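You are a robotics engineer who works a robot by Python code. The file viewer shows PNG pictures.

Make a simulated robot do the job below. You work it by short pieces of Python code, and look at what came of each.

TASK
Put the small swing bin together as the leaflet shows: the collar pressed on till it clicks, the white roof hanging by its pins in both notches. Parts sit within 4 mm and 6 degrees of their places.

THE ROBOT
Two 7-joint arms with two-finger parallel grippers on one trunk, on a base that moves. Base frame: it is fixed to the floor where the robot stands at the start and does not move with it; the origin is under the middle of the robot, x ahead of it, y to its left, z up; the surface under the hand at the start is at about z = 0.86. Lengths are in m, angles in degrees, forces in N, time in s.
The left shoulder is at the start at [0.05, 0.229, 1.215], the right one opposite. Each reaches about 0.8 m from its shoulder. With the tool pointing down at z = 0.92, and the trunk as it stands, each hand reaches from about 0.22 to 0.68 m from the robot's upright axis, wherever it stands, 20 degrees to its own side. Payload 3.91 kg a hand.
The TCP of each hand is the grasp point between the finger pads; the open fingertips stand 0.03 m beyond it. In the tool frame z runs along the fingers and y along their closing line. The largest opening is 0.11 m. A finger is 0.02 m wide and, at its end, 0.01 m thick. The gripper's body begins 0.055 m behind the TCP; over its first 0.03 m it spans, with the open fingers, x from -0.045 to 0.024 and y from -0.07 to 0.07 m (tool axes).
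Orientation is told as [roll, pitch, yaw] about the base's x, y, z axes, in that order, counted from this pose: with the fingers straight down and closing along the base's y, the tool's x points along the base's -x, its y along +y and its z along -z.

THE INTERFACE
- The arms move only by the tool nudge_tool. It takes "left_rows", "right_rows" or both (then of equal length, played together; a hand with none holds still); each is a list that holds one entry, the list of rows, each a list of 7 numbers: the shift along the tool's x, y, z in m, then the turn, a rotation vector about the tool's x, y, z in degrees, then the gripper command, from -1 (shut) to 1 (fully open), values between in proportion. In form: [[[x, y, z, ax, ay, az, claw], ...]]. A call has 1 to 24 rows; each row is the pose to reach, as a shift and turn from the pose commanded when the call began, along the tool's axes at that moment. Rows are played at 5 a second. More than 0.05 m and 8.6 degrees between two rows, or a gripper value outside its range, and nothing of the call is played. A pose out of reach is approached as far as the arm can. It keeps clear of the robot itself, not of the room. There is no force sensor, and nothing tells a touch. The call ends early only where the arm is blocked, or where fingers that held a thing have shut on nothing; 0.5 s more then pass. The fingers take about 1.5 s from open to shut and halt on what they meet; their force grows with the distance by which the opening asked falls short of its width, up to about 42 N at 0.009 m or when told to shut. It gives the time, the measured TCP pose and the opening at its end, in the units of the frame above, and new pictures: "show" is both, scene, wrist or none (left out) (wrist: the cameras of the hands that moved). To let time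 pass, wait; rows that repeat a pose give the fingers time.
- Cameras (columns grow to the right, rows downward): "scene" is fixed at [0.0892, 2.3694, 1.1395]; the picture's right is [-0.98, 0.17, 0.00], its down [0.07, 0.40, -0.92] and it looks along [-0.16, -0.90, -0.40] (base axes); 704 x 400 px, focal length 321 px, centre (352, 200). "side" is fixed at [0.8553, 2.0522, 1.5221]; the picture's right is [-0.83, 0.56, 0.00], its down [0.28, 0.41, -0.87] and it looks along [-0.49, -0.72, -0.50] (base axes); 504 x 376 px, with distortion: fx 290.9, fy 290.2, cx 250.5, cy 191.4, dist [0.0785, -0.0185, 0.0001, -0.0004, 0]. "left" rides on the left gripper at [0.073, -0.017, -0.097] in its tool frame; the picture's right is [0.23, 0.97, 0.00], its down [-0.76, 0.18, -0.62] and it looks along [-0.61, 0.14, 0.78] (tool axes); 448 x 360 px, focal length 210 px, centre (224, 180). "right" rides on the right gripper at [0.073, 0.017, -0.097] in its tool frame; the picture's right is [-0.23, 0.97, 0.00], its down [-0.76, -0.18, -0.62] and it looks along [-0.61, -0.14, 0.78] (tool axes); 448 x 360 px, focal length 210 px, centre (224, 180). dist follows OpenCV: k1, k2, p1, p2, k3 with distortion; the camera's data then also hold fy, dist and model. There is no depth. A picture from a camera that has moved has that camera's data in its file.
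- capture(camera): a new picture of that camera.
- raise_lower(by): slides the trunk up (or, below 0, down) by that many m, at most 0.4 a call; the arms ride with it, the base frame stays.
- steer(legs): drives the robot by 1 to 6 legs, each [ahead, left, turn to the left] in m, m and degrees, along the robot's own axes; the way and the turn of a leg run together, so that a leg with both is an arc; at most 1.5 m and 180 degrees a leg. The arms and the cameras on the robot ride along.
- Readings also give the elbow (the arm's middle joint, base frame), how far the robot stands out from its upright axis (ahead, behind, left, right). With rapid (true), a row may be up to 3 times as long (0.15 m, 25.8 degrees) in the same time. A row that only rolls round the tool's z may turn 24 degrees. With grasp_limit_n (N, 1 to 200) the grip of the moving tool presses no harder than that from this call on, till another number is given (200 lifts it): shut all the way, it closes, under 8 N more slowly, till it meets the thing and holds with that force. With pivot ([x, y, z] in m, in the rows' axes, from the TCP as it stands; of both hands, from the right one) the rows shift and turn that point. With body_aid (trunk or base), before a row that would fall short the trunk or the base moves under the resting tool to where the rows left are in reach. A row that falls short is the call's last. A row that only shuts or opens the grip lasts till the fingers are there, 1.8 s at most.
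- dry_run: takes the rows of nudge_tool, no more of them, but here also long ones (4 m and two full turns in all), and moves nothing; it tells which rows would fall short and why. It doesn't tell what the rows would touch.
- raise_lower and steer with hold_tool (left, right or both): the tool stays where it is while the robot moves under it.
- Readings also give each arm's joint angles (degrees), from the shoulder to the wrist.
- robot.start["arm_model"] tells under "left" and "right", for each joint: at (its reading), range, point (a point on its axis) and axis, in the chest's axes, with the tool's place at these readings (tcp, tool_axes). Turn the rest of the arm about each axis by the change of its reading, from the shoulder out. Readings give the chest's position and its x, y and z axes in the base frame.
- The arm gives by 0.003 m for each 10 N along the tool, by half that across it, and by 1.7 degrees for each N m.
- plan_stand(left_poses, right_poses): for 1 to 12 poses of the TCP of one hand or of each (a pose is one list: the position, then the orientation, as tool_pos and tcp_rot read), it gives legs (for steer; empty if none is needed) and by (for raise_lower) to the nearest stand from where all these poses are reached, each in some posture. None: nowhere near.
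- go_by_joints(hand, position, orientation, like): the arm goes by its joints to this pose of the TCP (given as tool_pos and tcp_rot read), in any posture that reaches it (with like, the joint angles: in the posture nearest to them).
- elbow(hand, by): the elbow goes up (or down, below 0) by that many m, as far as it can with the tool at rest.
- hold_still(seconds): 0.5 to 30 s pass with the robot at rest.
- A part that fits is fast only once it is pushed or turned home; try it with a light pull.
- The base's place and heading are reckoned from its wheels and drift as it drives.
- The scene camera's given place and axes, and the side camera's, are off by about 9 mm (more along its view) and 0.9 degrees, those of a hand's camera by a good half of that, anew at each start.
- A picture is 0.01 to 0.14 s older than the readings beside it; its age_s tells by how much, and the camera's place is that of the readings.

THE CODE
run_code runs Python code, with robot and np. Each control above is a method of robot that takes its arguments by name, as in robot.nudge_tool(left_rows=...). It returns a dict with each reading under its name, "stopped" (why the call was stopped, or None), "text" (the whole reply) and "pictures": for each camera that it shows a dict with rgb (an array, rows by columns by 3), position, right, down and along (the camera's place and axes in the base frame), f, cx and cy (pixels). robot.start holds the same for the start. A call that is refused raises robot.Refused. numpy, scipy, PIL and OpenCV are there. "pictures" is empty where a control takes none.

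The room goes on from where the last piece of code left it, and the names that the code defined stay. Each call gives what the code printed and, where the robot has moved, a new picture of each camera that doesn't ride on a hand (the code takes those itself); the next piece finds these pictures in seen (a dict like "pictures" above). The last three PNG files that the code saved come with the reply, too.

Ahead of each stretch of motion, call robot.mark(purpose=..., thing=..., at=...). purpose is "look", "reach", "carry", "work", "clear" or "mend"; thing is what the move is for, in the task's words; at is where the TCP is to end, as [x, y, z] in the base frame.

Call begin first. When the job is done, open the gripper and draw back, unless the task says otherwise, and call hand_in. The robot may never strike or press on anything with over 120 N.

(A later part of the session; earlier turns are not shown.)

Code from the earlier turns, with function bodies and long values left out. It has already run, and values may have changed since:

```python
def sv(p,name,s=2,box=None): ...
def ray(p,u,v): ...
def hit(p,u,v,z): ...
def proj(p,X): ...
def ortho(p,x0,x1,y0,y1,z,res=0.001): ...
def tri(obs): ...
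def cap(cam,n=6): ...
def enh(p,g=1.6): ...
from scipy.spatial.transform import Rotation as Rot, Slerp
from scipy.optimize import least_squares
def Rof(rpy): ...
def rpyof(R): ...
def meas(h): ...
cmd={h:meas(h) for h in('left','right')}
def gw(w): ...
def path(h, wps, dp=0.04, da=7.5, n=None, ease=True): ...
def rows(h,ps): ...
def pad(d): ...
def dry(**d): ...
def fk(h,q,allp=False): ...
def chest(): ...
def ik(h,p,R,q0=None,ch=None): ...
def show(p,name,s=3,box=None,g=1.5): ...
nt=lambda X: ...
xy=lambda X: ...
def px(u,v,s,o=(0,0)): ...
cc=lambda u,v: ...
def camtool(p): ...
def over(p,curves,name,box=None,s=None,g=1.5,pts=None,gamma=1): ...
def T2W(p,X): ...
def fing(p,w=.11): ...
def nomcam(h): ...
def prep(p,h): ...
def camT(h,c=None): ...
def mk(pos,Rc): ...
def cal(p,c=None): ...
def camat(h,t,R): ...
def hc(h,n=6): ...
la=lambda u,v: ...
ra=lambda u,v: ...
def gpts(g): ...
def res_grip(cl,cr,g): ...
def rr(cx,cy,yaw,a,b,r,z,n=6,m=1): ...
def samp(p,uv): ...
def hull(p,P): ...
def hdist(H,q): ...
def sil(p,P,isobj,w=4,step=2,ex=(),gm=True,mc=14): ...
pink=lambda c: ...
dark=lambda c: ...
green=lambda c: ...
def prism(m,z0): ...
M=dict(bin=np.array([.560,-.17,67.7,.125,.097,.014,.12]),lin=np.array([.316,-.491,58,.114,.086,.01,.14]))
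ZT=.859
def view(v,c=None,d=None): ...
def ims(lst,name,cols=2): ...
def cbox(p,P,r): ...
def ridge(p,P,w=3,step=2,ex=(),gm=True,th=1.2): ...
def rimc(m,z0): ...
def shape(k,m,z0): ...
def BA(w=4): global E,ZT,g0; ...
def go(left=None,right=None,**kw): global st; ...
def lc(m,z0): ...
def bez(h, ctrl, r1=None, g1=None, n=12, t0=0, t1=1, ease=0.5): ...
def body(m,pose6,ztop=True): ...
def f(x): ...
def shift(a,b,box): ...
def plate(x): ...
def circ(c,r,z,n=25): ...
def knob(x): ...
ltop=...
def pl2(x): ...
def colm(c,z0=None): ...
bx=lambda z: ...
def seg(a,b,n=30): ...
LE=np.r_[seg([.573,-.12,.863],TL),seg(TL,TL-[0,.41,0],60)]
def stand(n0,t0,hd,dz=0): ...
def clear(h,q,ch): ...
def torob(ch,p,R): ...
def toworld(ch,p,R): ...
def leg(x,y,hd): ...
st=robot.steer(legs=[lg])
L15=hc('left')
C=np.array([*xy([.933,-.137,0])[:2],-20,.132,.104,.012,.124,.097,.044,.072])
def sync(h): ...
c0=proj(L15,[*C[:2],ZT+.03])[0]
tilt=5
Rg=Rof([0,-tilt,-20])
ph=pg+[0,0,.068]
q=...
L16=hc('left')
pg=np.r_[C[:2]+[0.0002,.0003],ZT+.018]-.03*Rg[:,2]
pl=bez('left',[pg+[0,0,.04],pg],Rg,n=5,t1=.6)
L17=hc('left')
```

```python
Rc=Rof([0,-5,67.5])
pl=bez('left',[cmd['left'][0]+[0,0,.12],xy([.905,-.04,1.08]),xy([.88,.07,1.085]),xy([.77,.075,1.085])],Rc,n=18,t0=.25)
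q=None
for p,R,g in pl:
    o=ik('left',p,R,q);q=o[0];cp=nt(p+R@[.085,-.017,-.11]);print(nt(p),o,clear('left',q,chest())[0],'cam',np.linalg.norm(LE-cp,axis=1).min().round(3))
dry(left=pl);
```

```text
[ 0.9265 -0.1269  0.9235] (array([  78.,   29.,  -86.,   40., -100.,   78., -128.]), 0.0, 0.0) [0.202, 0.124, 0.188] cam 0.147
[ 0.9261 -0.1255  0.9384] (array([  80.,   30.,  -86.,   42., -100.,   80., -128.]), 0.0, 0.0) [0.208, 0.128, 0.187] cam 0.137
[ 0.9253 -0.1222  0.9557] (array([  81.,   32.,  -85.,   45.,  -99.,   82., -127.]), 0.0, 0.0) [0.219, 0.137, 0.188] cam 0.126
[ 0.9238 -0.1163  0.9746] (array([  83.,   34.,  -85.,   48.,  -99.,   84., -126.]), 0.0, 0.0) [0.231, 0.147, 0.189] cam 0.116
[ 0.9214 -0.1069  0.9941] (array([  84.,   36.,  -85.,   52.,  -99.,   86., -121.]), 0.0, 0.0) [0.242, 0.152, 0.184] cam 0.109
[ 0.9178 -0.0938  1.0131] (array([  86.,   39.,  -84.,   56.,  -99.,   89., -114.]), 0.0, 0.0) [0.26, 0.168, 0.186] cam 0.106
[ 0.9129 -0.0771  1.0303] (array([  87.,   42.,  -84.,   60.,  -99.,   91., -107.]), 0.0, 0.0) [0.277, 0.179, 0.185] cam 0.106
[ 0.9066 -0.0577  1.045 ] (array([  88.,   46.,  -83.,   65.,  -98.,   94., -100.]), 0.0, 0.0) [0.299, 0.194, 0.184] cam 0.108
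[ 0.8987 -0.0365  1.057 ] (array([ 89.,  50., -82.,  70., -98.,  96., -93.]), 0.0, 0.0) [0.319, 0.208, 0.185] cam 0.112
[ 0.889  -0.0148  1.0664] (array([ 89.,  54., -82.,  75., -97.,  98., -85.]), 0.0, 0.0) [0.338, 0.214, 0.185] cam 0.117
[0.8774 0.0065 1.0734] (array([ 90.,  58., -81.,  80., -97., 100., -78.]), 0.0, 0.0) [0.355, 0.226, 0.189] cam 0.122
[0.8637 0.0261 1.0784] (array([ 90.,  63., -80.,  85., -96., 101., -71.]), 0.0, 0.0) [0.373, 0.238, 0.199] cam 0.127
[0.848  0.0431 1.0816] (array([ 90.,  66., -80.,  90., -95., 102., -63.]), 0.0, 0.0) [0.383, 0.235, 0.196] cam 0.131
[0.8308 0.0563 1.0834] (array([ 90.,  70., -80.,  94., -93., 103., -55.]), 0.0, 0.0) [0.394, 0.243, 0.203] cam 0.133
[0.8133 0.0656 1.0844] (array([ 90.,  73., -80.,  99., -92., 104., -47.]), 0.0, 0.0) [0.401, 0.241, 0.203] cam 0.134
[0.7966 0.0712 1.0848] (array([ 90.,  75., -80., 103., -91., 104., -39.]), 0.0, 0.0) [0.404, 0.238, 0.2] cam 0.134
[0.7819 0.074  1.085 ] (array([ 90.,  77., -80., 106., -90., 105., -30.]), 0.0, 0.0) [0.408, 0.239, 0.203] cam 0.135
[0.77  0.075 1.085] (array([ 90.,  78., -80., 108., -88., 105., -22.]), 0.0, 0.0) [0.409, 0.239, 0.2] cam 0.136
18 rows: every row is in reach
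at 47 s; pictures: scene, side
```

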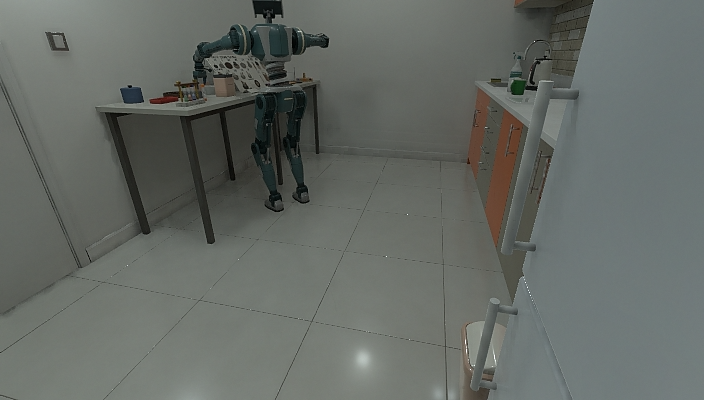

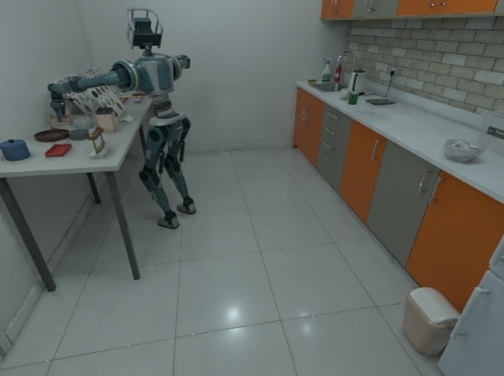

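```python
robot.mark(purpose='carry',thing='collar',at=[.553,-.163,1.085])
r=go(left=pl)
L18=hc('left',3);print(shift(L17,L18,(230,85,300,125)))
if not r['stopped'] and r['left_gripper_width']>.09:
    b=np.array(st['robot x, y, heading']);d=xy([-.2,0,0])
    lg=leg(b[0]+d[0],b[1]+d[1],b[2]);print(lg)
    st=robot.steer(legs=[lg]);print(st['stopped'],st['text'])
    sync('left');sync('right')
L19=hc('left');R19=hc('right')
over(L19,ltop+lc(M['bin'],ZT),'a.png',(80,0,380,260));over(R19,ltop+lc(M['bin'],ZT),'b.png');
```

```text
left cmd [ 0.7339 -0.2447  1.085 ] [ 0.  -5.  67.5] read [0.7372, -0.2438, 1.0842] [-0.2, -4.8, 67.2] w 0.0954 q [88.6, 77.7, -77.8, 108.2, -89.1, 104.7, -23.3] el [0.71, 0.0366, 1.2182]
t 51.9 chest [0.1873, -0.1174, 1.2161]
(np.int64(-10), np.int64(10), 0.1802920550107956)
[-0.16302555914571087, -0.11585623446853577, 0.0]
None time_s: 53.9
left_tool_pos: [0.5543, -0.1647, 1.0835]
left_tcp_rot: [-0.3, -4.8, 66.9]
left_gripper_width: 0.0954
left_joint angles: [88.6, 77.8, -77.8, 108.2, -89.1, 104.7, -23.4]
left_elbow: [0.5285, 0.1174, 1.2187]
right_tool_pos: [0.0193, -0.4545, 1.1301]
right_tcp_rot: [0.1, -35.9, 19.5]
right_gripper_width: 0.0499
right_joint angles: [92.4, 75.5, -78.7, 125.1, -63.9, 69.2, 149.7]
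right_elbow: [-0.3685, -0.4243, 1.2241]
trunk travel left (down, up): [-0.436, 0.067]
robot x, y, heading: [0.0058, -0.0385, -59.4]
stands out: [0.478, 0.295, 0.59, 0.589]
chest position: [0.0054, -0.0344, 1.2163]
chest axes: [[0.5061, -0.8625, 0.0004], [0.8625, 0.5061, 0.0004], [-0.0006, 0.0002, 1.0]]
left is at [ 0.5549 -0.1639  1.0836] [-0.3016 -4.797  66.9285]
right is at [ 0.0196 -0.4543  1.1298] [  0.0546 -35.9539  19.5056]
a.png box (80, 0, 380, 260) scale 4
b.png box (0, 0, 448, 360) scale 3
at 54 s; pictures: scene, side, a.png, b.png
```

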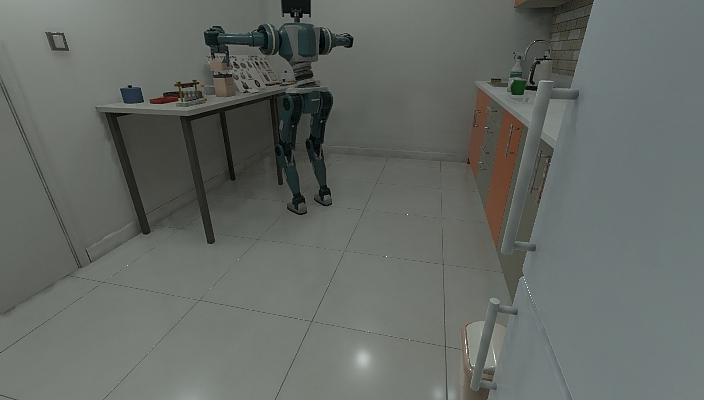

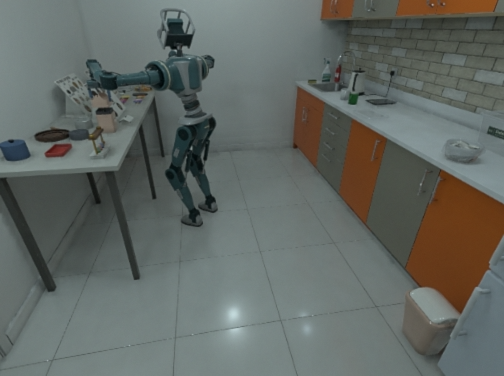

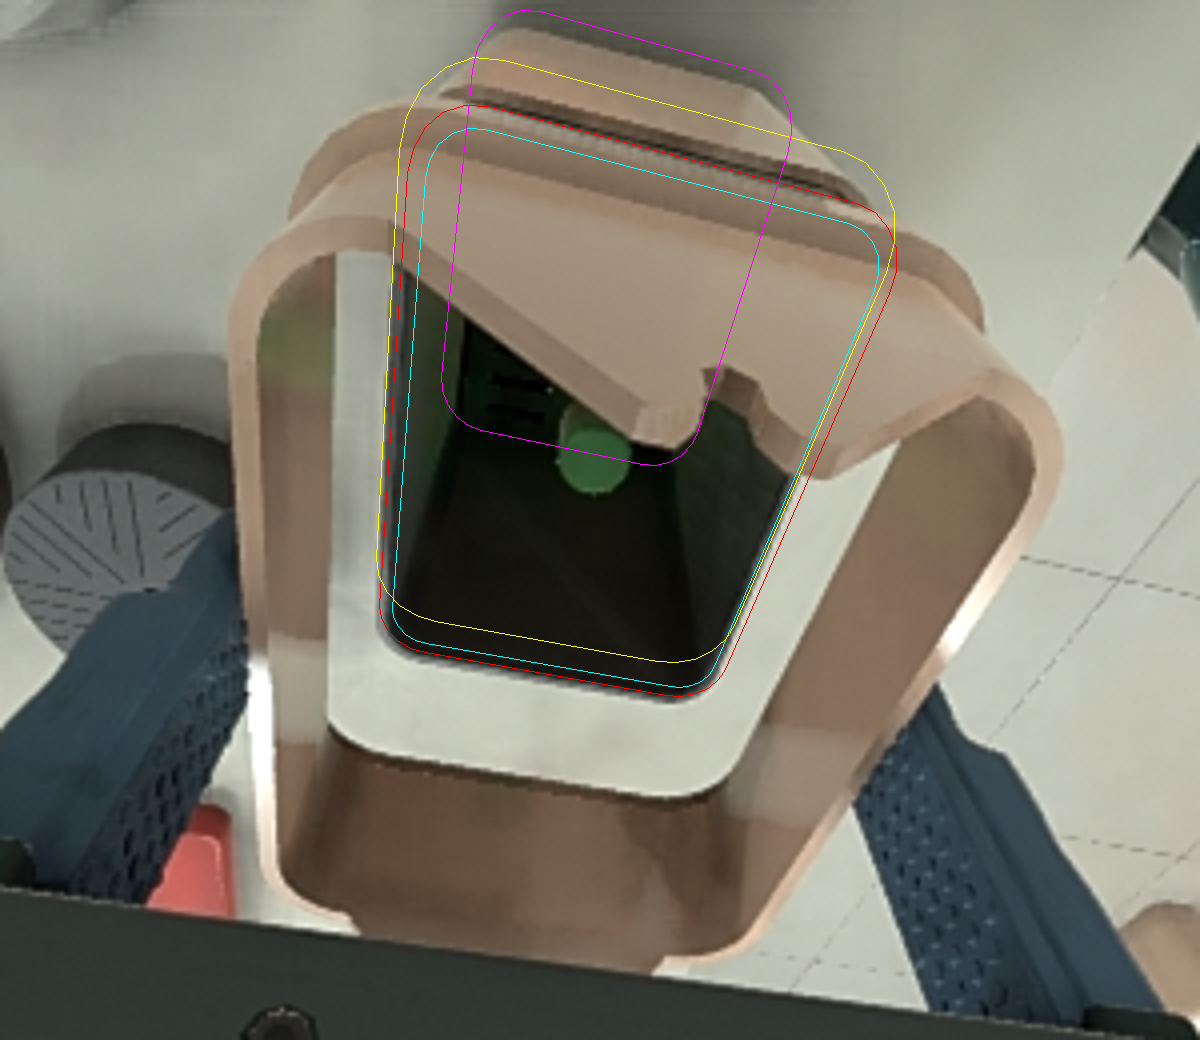

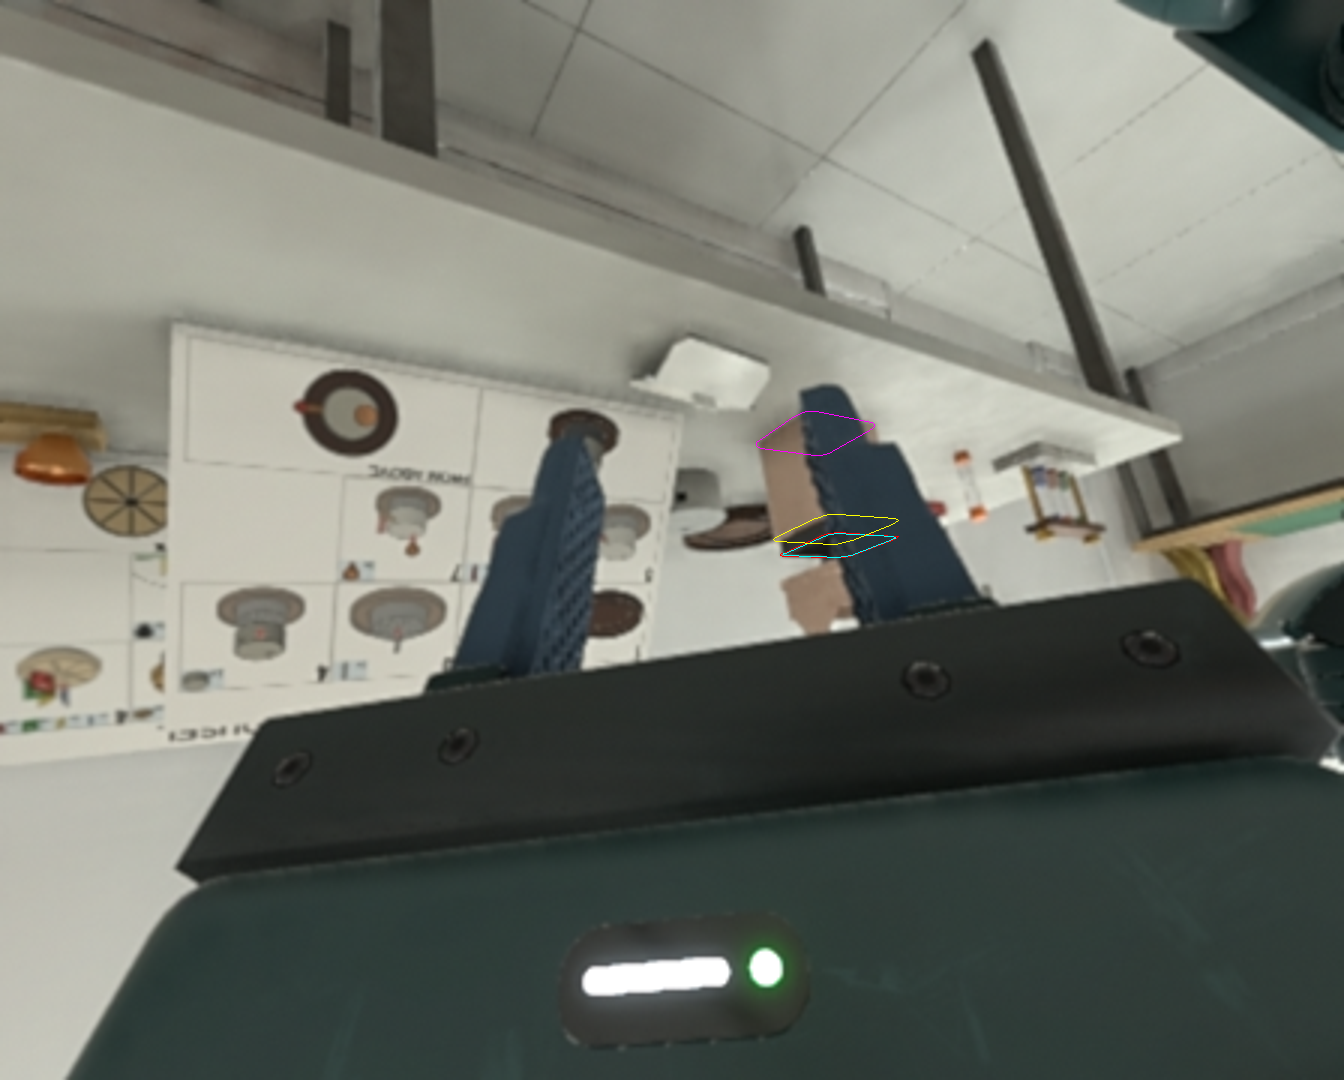

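```python
p16=np.array([(400,155),(396,181),(869,282),(860,307),(589,259),(584,291),(730,294),(722,326),(657,254),(313,861),(611,915),(461,955)])/5+[120,0]
p17=np.array([(388,222),(386,252),(995,367),(978,396),(640,400),(632,441),(845,445),(829,484),(730,366),(347,914),(660,958)])/4+[80,0]
def cpts(d):
    a,th,yb,yp,h2,h3,hn,b,r=d;x=-a/2
    return np.array([[x,-yb,h2],[x+th,-yb,h2],[x,yb,h2],[x+th,yb,h2],[x,-yp,h3],[x+th,-yp,h3],[x,yp,h3],[x+th,yp,h3],[x,0,hn],[-x-th/2,-yb,h2],[-x-th/2,yb,h2],[-x,0,hn]])
def place(P,q,z0=None): return Rot.from_euler('z',q[2],degrees=True).apply(P)+[q[0],q[1],ZT if z0 is None else z0]
def crim(d,i=0): return rr(0,0,0,d[0]-2*i,d[7]-2*i,d[8]-i,d[4])
o16=np.array([(263,260),(251,500),(239,790),(935,370),(830,625),(715,865),(650,916),(262,840),(915,318),(300,180)])/5+[120,0]
o17=np.array([(228,330),(236,490),(252,730),(260,850),(1062,455),(990,600),(830,833),(770,920),(1040,398),(270,248),(700,960),(295,900)])/4+[80,0]
def f(x):
    d=x[6:];return np.r_[(proj(L16,place(cpts(d),x[:3]))-p16).ravel(),(proj(L17,place(cpts(d),x[3:6]))[:11]-p17).ravel(),hdist(hull(L16,place(crim(d),x[:3])),o16),hdist(hull(L17,place(crim(d),x[3:6])),o17),(x[:2]-x[3:5])/.002,(d[7]-.0965)/.001]
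s=least_squares(f,np.r_[C[:3],C[:3],.124,.003,.031,.009,.04,.072,.062,.0965,.017],x_scale='jac',loss='soft_l1');print(s.x,s.fun.round(1))
CD=s.x[6:].copy(); q17=s.x[3:6]
t,R=L17['pose'];HC=(R.T@(np.r_[q17[:2],ZT]-t),R.T@Rot.from_euler('z',q17[2],degrees=True).as_matrix());print(HC)
def inh(p,P,H=None): H=H or HC; return T2W(p,P@H[1].T+H[0])
L19=hc('left',12)
over(L19,[inh(L19,crim(CD)),inh(L19,rr(0,0,0,.132,.104,.02,0)),inh(L19,rr(0,0,0,.118,.091,.014,.008))],'a.png',(120,0,360,250),g=1.3)
over(L19,[],'b.png',(175,0,315,75),10,g=1.3);
```

```text
[  0.7981  -0.494  -19.9662   0.7991  -0.4934 -20.2481   0.124    0.0031
   0.0322   0.0081   0.0412   0.0715   0.06     0.0965   0.0165] [-0.1 -0.6  0.  -0.   0.3 -0.   0.   0.   0.2  0.  -0.3 -0.1  0.2  0.6
 -0.2  0.2 -0.7 -0.1  0.  -0.3  0.7 -0.4 -0.1  0.3  0.3 -1.2  0.3  0.
 -0.5  0.2 -0.2  0.   0.4  0.  -0.3 -0.4 -0.   0.4 -0.3 -0.2 -0.6  0.
 -0.   0.2  1.1  0.   0.4  0.1 -0.4  0.3  0.1 -0.  -0.1  0.  -0.3  0.2
  0.5  0.1 -0.2 -0.3 -0.1 -0.1 -0.3 -0.4  0.2 -0.2 -0.3 -0.3 -0.5 -0.3
 -0. ]
(array([0.0003, 0.0001, 0.0476]), array([[-0.9964,  0.0014, -0.0848],
       [ 0.0014,  1.    , -0.0004],
       [ 0.0848, -0.0006, -0.9964]]))
a.png box (120, 0, 360, 250) scale 4
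b.png box (175, 0, 315, 75) scale 10
at 54 s; pictures: a.png, b.png
```

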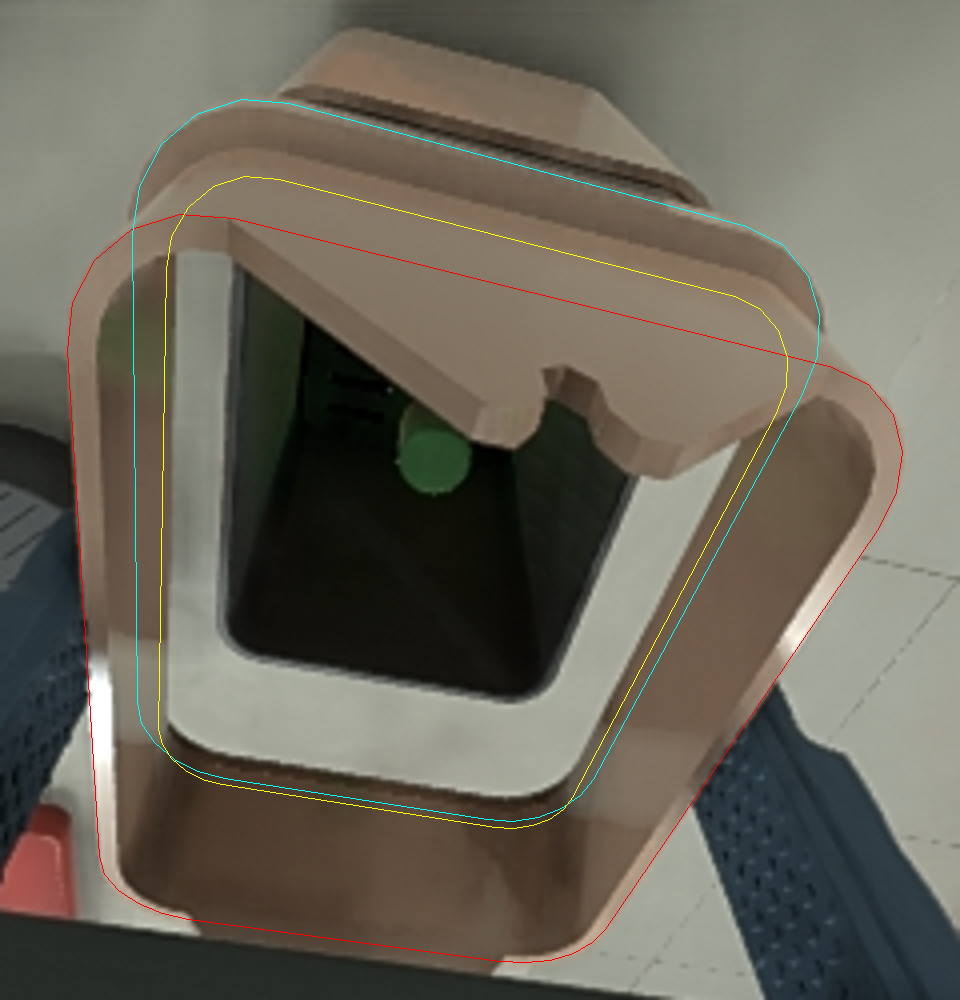

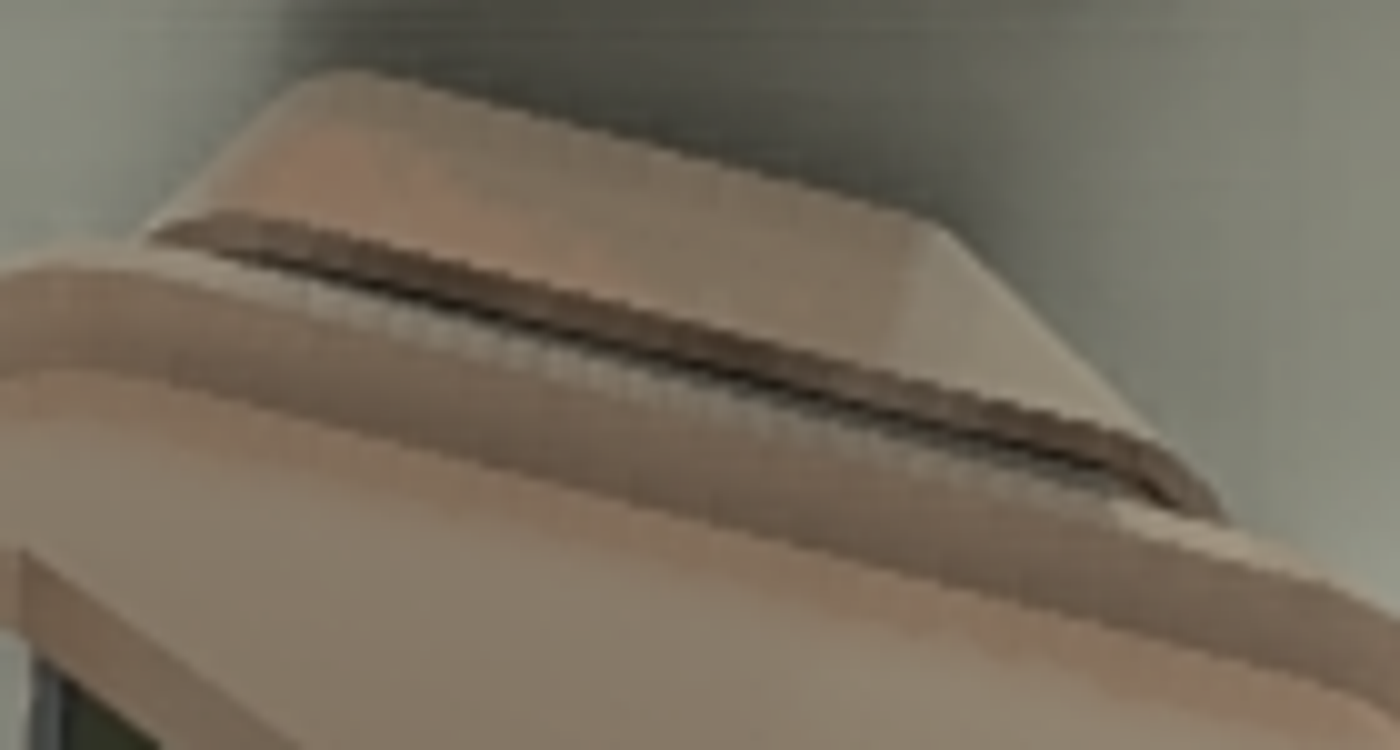

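```python
bt=np.array([(150,235),(235,211),(400,243),(700,322),(1000,400),(1140,440),(1195,475),(1222,512)])/10+[175,0]
bb=np.array([(330,70),(500,103),(700,157),(900,210),(225,150),(1050,335)])/10+[175,0]
lo=np.array([(232,290),(224,470),(220,620),(232,650),(300,673),(400,689),(500,703),(545,693),(580,618),(630,497)])/4+[120,0]
def bm(x): return [rr(*x[:3],.124,.0965,.0165,.9846+x[3]),rr(*x[:3],.124,.0965,.0165,ZT+x[3]),rr(x[0]+x[4],x[1]+x[5],x[2]+x[6],.115,.0875,.012,1.004+x[3])]
def f(x):
    m=bm(x);return np.r_[hdist(hull(L19,m[0]),bt),hdist(hull(L19,np.r_[m[0],m[1]]),bb),hdist(hull(L19,m[2]),lo),x[3]/.003,x[4:6]/.002,x[6]/.7]
s=least_squares(f,[.553,-.162,67.5,0,0,0,0],x_scale='jac');B=s.x.copy();print(B,s.fun.round(1))
print('collar-bin',nt(inh(L19,np.zeros((1,3)))[0]-np.r_[B[:2],.9846+B[3]])*1e3, Rot.from_matrix(L19['pose'][1]@HC[1]).as_euler('xyz',degrees=True))
over(L19,bm(B),'a.png',(160,0,320,190),g=1.4);
```

```text
[ 0.5552 -0.1597 68.0481 -0.0016  0.0008  0.0009  0.2958] [-0.3  0.2  0.3  0.  -0.2 -0.1  0.2  0.   0.2  0.2  0.  -0.  -0.1 -0.4
  0.   0.  -0.6 -0.1  0.4  0.3 -0.3  0.1 -0.4 -0.4 -0.5  0.4  0.4  0.4]
collar-bin [ 1.8089  0.7305 53.194 ] [-0.2773  0.0684 67.0143]
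a.png box (160, 0, 320, 190) scale 5
at 54 s; pictures: a.png
```

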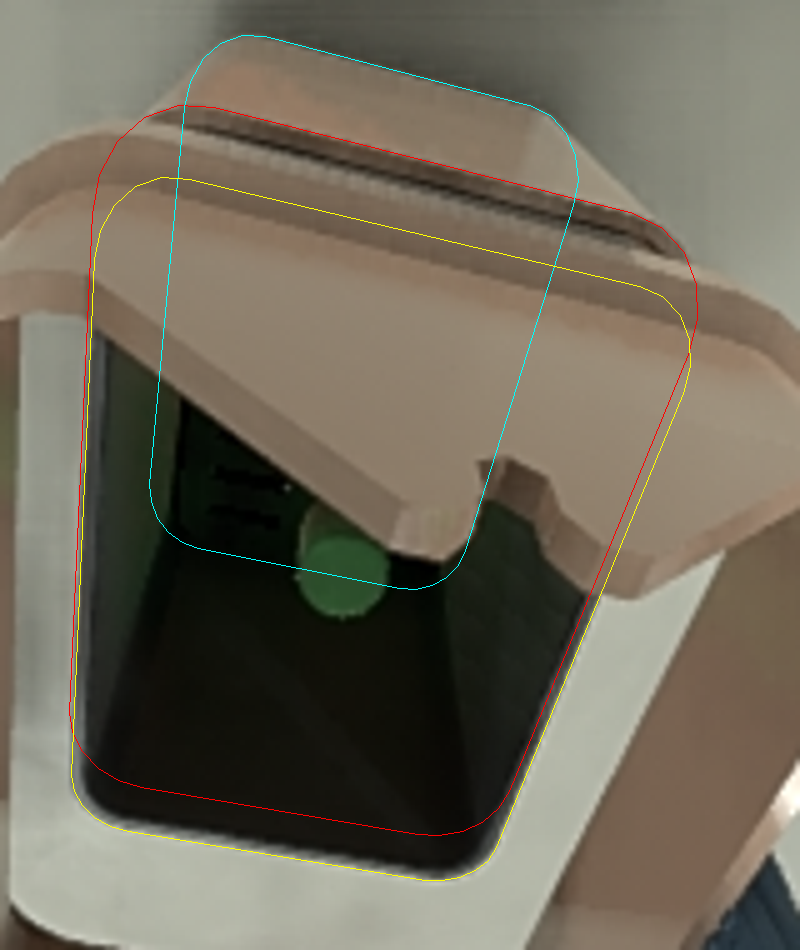

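```python
def tool_for(pos,yaw,H):
    R=Rot.from_euler('z',yaw,degrees=True).as_matrix()@H[1].T; return np.array(pos)-R@H[0],R
cmd['left']=(L19['pose'][0].copy(),L19['pose'][1].copy())
p,R=tool_for([B[0]+.0003,B[1]+.0003,1.003],68.1,HC)
robot.mark(purpose='carry',thing='collar',at=[float(p[0]),float(p[1]),1.03])
go(left=bez('left',[p+[0,0,.015],p],R,n=4,t1=.7))
L20=hc('left',10);print(L20['pose'][0],rpyof(L20['pose'][1]))
print('collar-bin',nt(inh(L20,np.zeros((1,3)))[0]-np.r_[B[:2],.9846+B[3]])*1e3, Rot.from_matrix(L20['pose'][1]@HC[1]).as_euler('xyz',degrees=True))
over(L20,bm(B),'a.png',(140,0,340,220),g=1.4);over(L20,[],'b.png',(140,0,340,220),g=1.4,gamma=.75);
```

```text
left cmd [ 0.5542 -0.1629  1.0505] [-0.0249 -4.862  68.0192] read [0.5539, -0.1629, 1.0488] [-0.3, -4.9, 67.9] w 0.0954 q [84.5, 78.5, -79.7, 109.2, -91.5, 99.5, -22.1] el [0.5277, 0.1183, 1.2125]
t 55.3 chest [0.0056, -0.0344, 1.2163]
[ 0.5541 -0.1646  1.0494] [-0.1322 -4.912  67.8973]
collar-bin [ 0.8928 -1.093  18.9177] [-0.107  -0.0499 67.969 ]
a.png box (140, 0, 340, 220) scale 5
b.png box (140, 0, 340, 220) scale 5
at 55 s; pictures: scene, side, a.png, b.png
```

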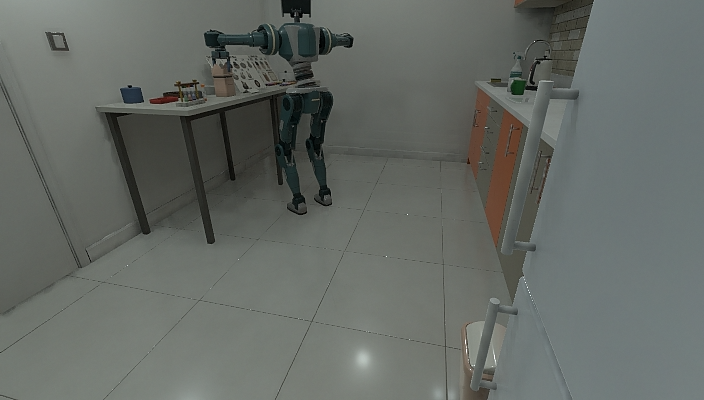

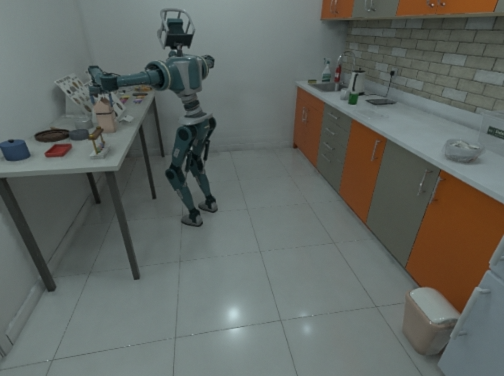

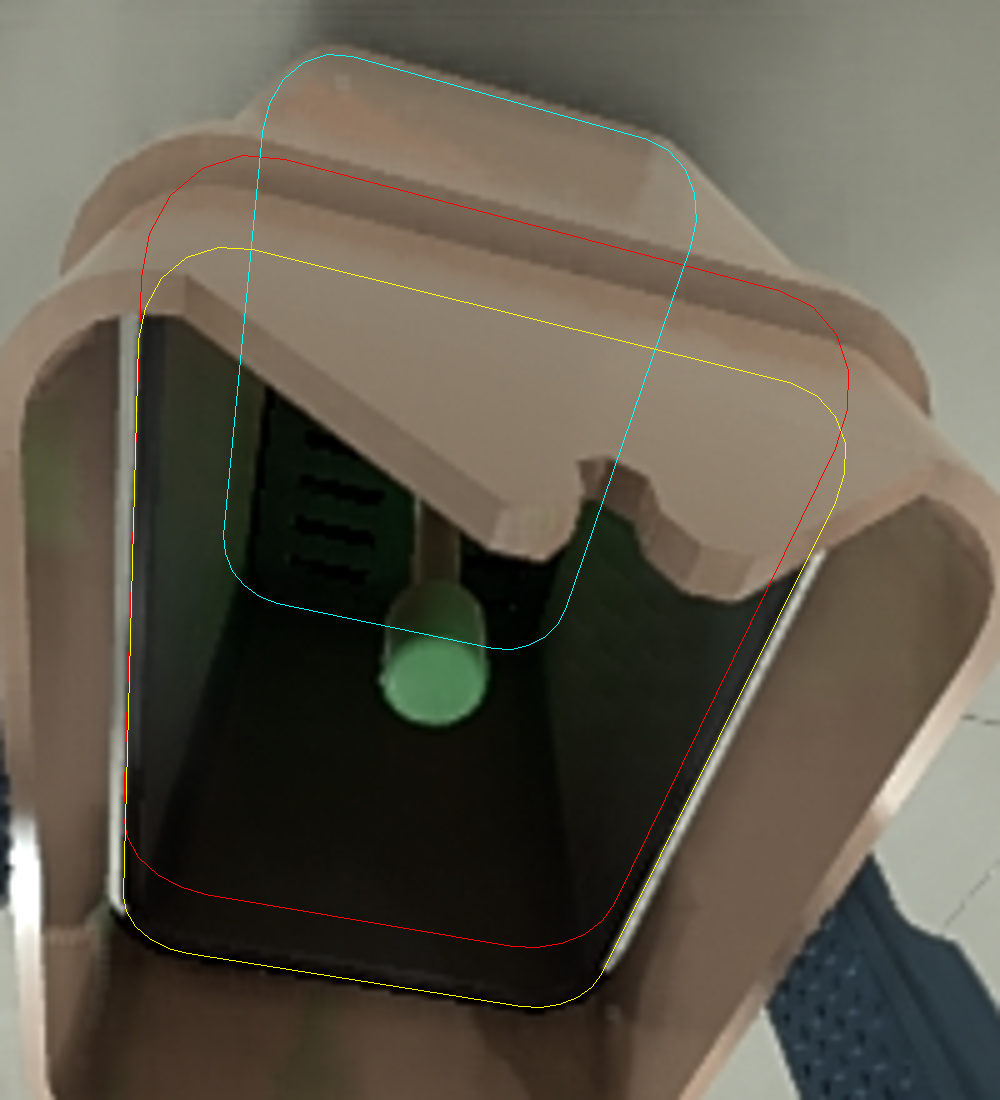

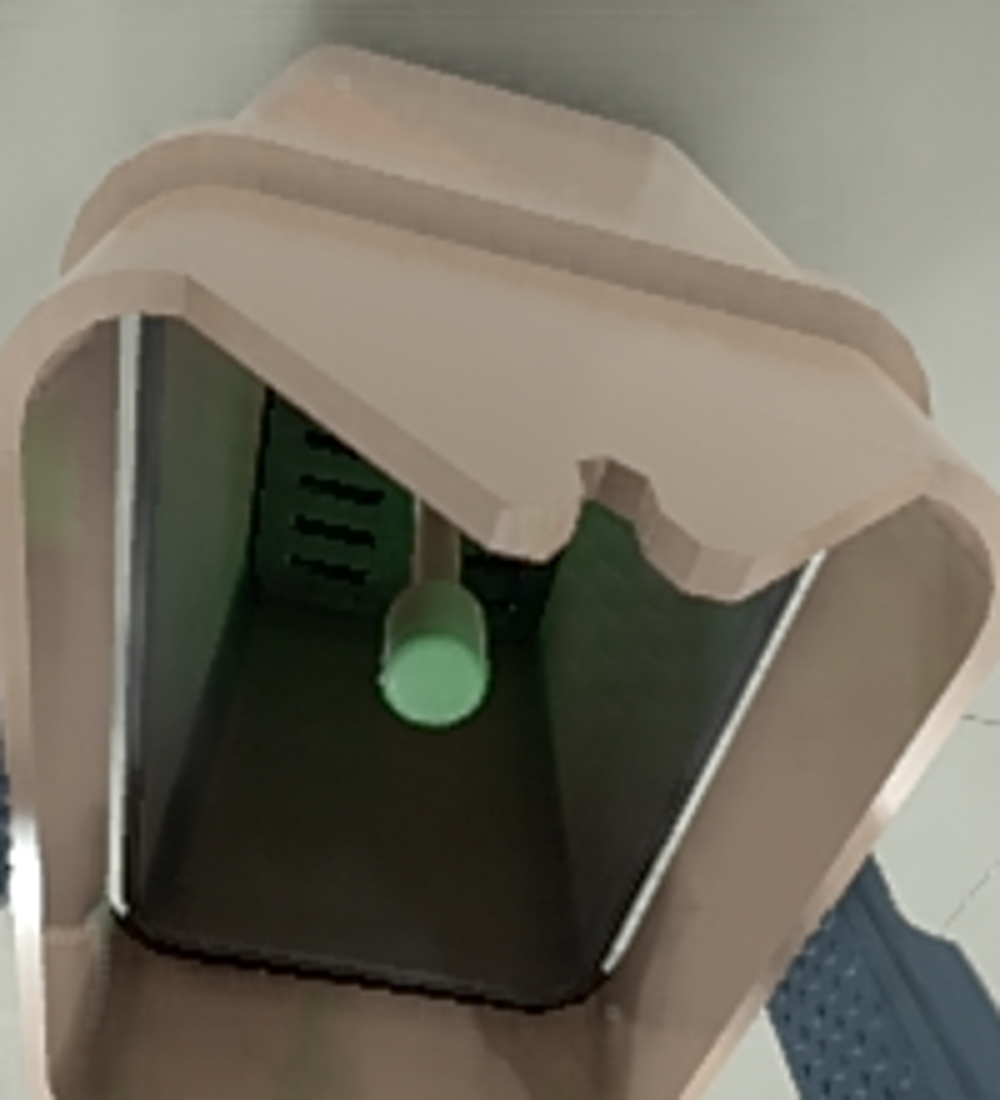

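```python
p,R=cmd['left'];p=p+xy([-.0003,0,0])
robot.mark(purpose='work',thing='collar',at=[float(p[0]),float(p[1]),1.023])
go(left=[(p-[0,0,d],R,-1.) for d in(.004,.009,.014,.019,.023,.026)])
L21=hc('left',8);R21=hc('right');print(L21['pose'][0],rpyof(L21['pose'][1]))
print('collar-bin',nt(inh(L21,np.zeros((1,3)))[0]-np.r_[B[:2],.9846+B[3]])*1e3, Rot.from_matrix(L21['pose'][1]@HC[1]).as_euler('xyz',degrees=True))
over(L21,bm(B)+[inh(L21,crim(CD))],'a.png',(120,0,360,250),g=1.4,gamma=.8);
```

```text
left cmd [ 0.5539 -0.1628  1.0245] [-0.0249 -4.862  68.0192] read [0.5523, -0.1635, 1.0298] [0.0, -4.9, 67.9] w 0.0954 q [82.1, 78.6, -80.7, 109.2, -92.7, 96.6, -22.1] el [0.5264, 0.1233, 1.2066]
t 56.8 chest [0.0042, -0.0358, 1.2168]
[ 0.5523 -0.1646  1.031 ] [-0.0579 -4.874  67.8375]
collar-bin [-0.8482 -1.9042  0.5832] [-0.033  -0.0119 67.9155]
a.png box (120, 0, 360, 250) scale 4
at 57 s; pictures: scene, side, a.png
```

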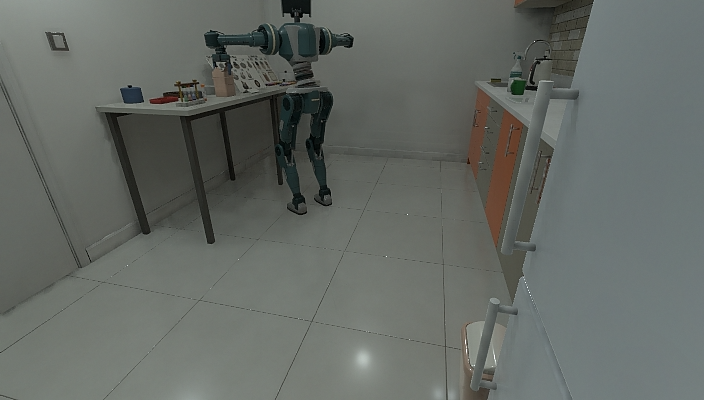

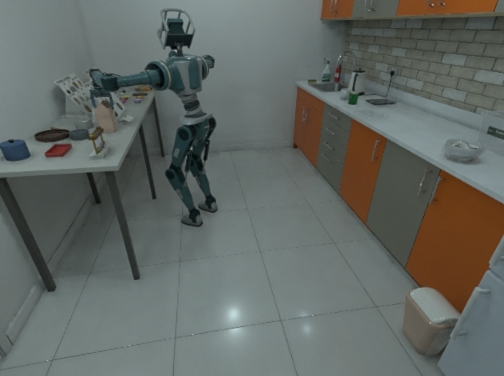

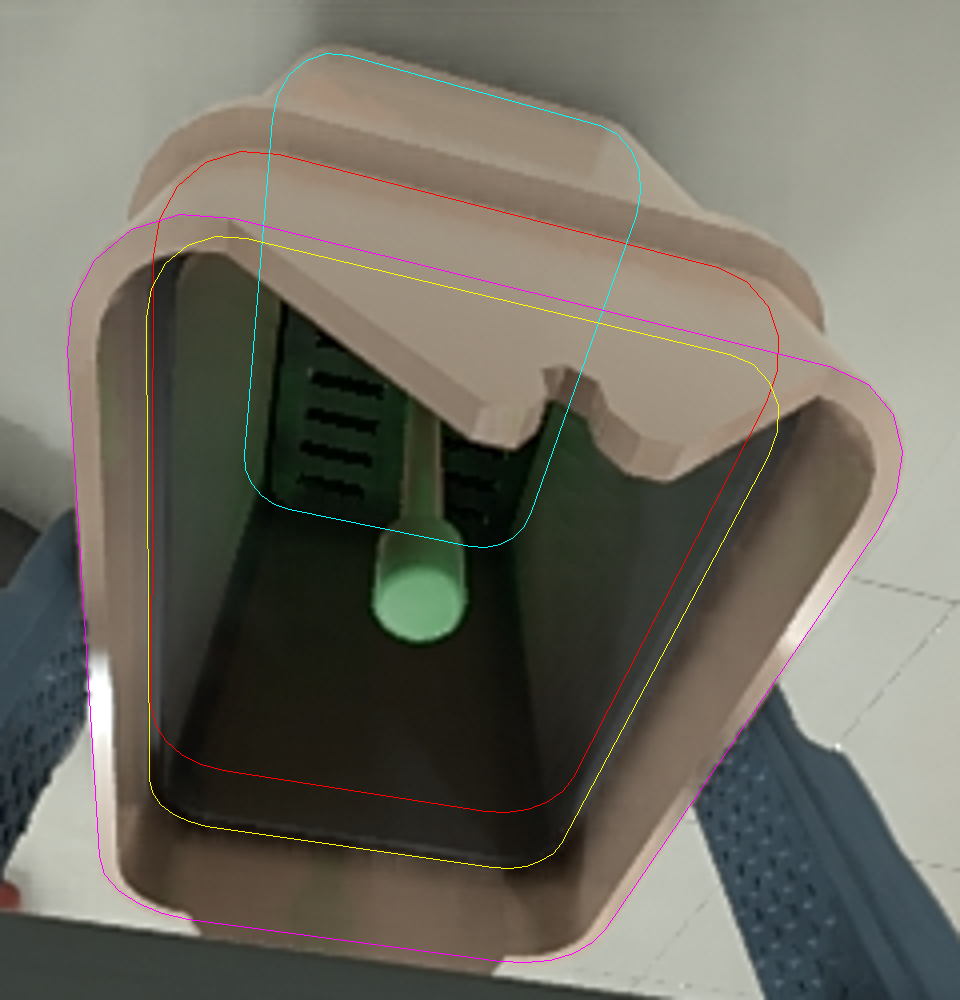

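```python
def knobc(p):
    a=np.asarray(p['rgb'],float)[110:200,190:260];g=a[...,1]-(a[...,0]+a[...,2])/2;m=np.clip((g-.55*g.max())/(.15*g.max()),0,1);Y,X=np.mgrid[110:200,190:260]
    return np.array([(X*m).sum()/m.sum()+.5,(Y*m).sum()/m.sum()+.5,m.sum()]).round(2)
p,R=cmd['left']
go(left=[(p-[0,0,d],R,-1.) for d in(.002,.004,.0055)])
L22=hc('left',8);print(L22['pose'][0],rpyof(L22['pose'][1]),knobc(L20),knobc(L21),knobc(L22))
print('collar-bin',nt(inh(L22,np.zeros((1,3)))[0]-np.r_[B[:2],.9846+B[3]])*1e3, Rot.from_matrix(L22['pose'][1]@HC[1]).as_euler('xyz',degrees=True))
over(L22,bm(B)+[inh(L22,crim(CD))],'a.png',(120,0,360,250),g=1.4,gamma=.8);
```

```text
left cmd [ 0.5539 -0.1628  1.019 ] [-0.0249 -4.862  68.0192] read [0.5523, -0.1635, 1.0298] [0.0, -4.9, 67.9] w 0.0954 q [82.0, 78.4, -80.6, 108.9, -92.8, 96.6, -22.3] el [0.5294, 0.1208, 1.204]
t 57.5 chest [0.0042, -0.0331, 1.2151]
[ 0.5524 -0.1646  1.031 ] [-0.0505 -4.8736 67.8439] [227.25 135.63 281.58] [225.18 150.31 330.65] [225.17 150.29 332.08]
collar-bin [-0.785  -1.8674  0.5849] [-0.0255 -0.0116 67.9225]
a.png box (120, 0, 360, 250) scale 4
at 58 s; pictures: scene, side, a.png
```

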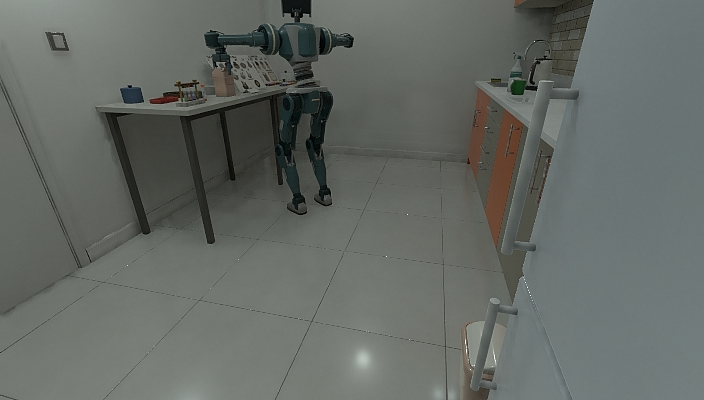

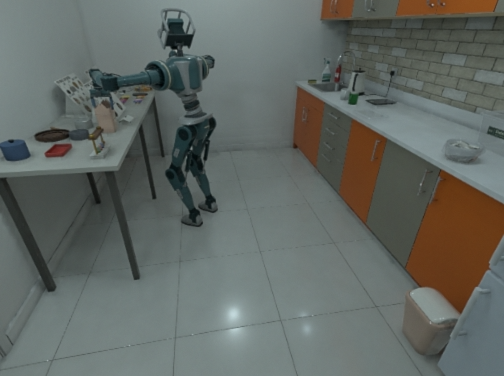

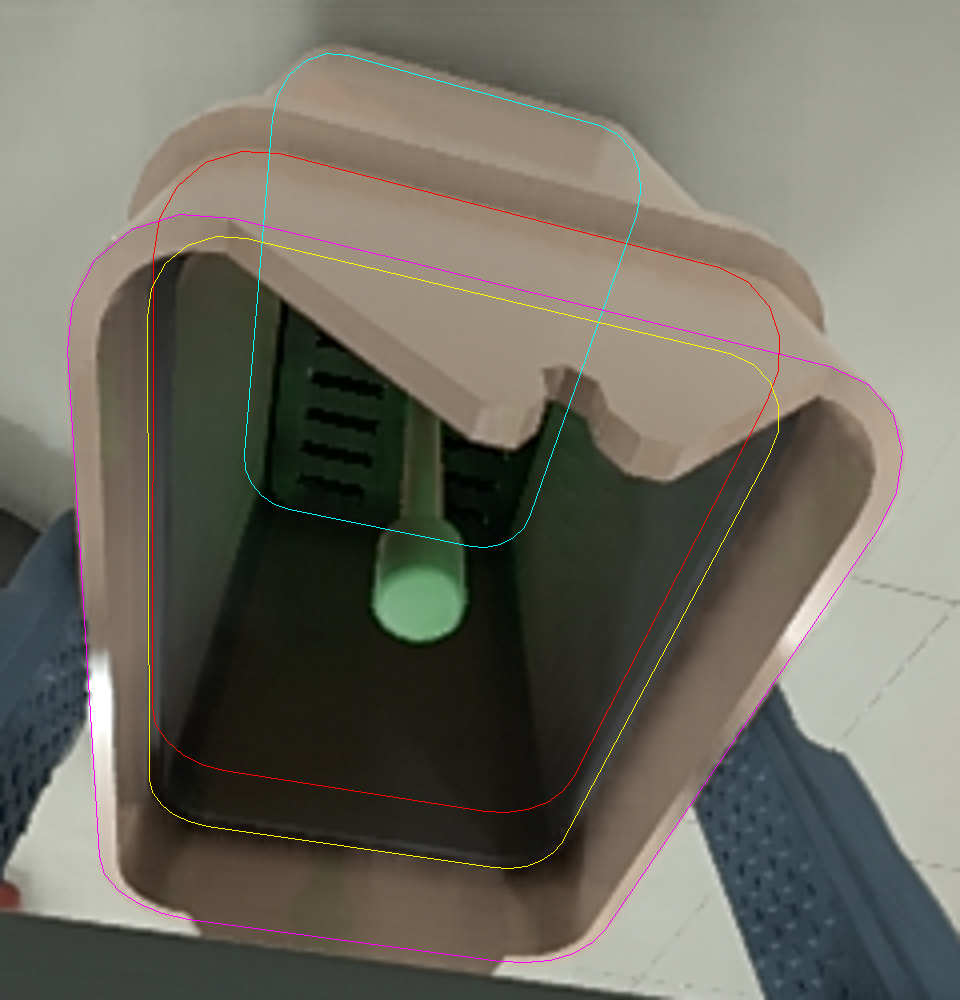

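```python
p,R=cmd['left']
robot.mark(purpose='work',thing='collar',at=[float(p[0]),float(p[1]),1.038])
go(left=[(np.r_[p[:2],z],R,-1.) for z in(1.026,1.032,1.035,1.038)])
L23=hc('left',8);R23=hc('right');print(L23['pose'][0],rpyof(L23['pose'][1]),knobc(L22),knobc(L23))
over(L23,[inh(L23,crim(CD))],'a.png',(120,0,360,250),g=1.4,gamma=.8);
ims([over(q,[],'/tmp/t.jpg',(240,125,305,215),9,g=1.8) for q in(R21,R23)],'b.png')
```

```text
left cmd [ 0.5539 -0.1628  1.038 ] [-0.0249 -4.862  68.0192] read [0.5533, -0.1643, 1.0388] [0.0, -4.8, 67.9] w 0.0954 q [82.8, 78.7, -79.7, 109.3, -92.2, 98.0, -22.2] el [0.5267, 0.1206, 1.2091]
t 58.6 chest [0.006, -0.0344, 1.2158]
[ 0.5533 -0.1633  1.0378] [-0.0832 -4.923  68.0368] [225.17 150.29 332.08] [225.17 150.3  330.58]
a.png box (120, 0, 360, 250) scale 4
/tmp/t.jpg box (240, 125, 305, 215) scale 9
/tmp/t.jpg box (240, 125, 305, 215) scale 9
at 59 s; pictures: scene, side, a.png, b.png
```

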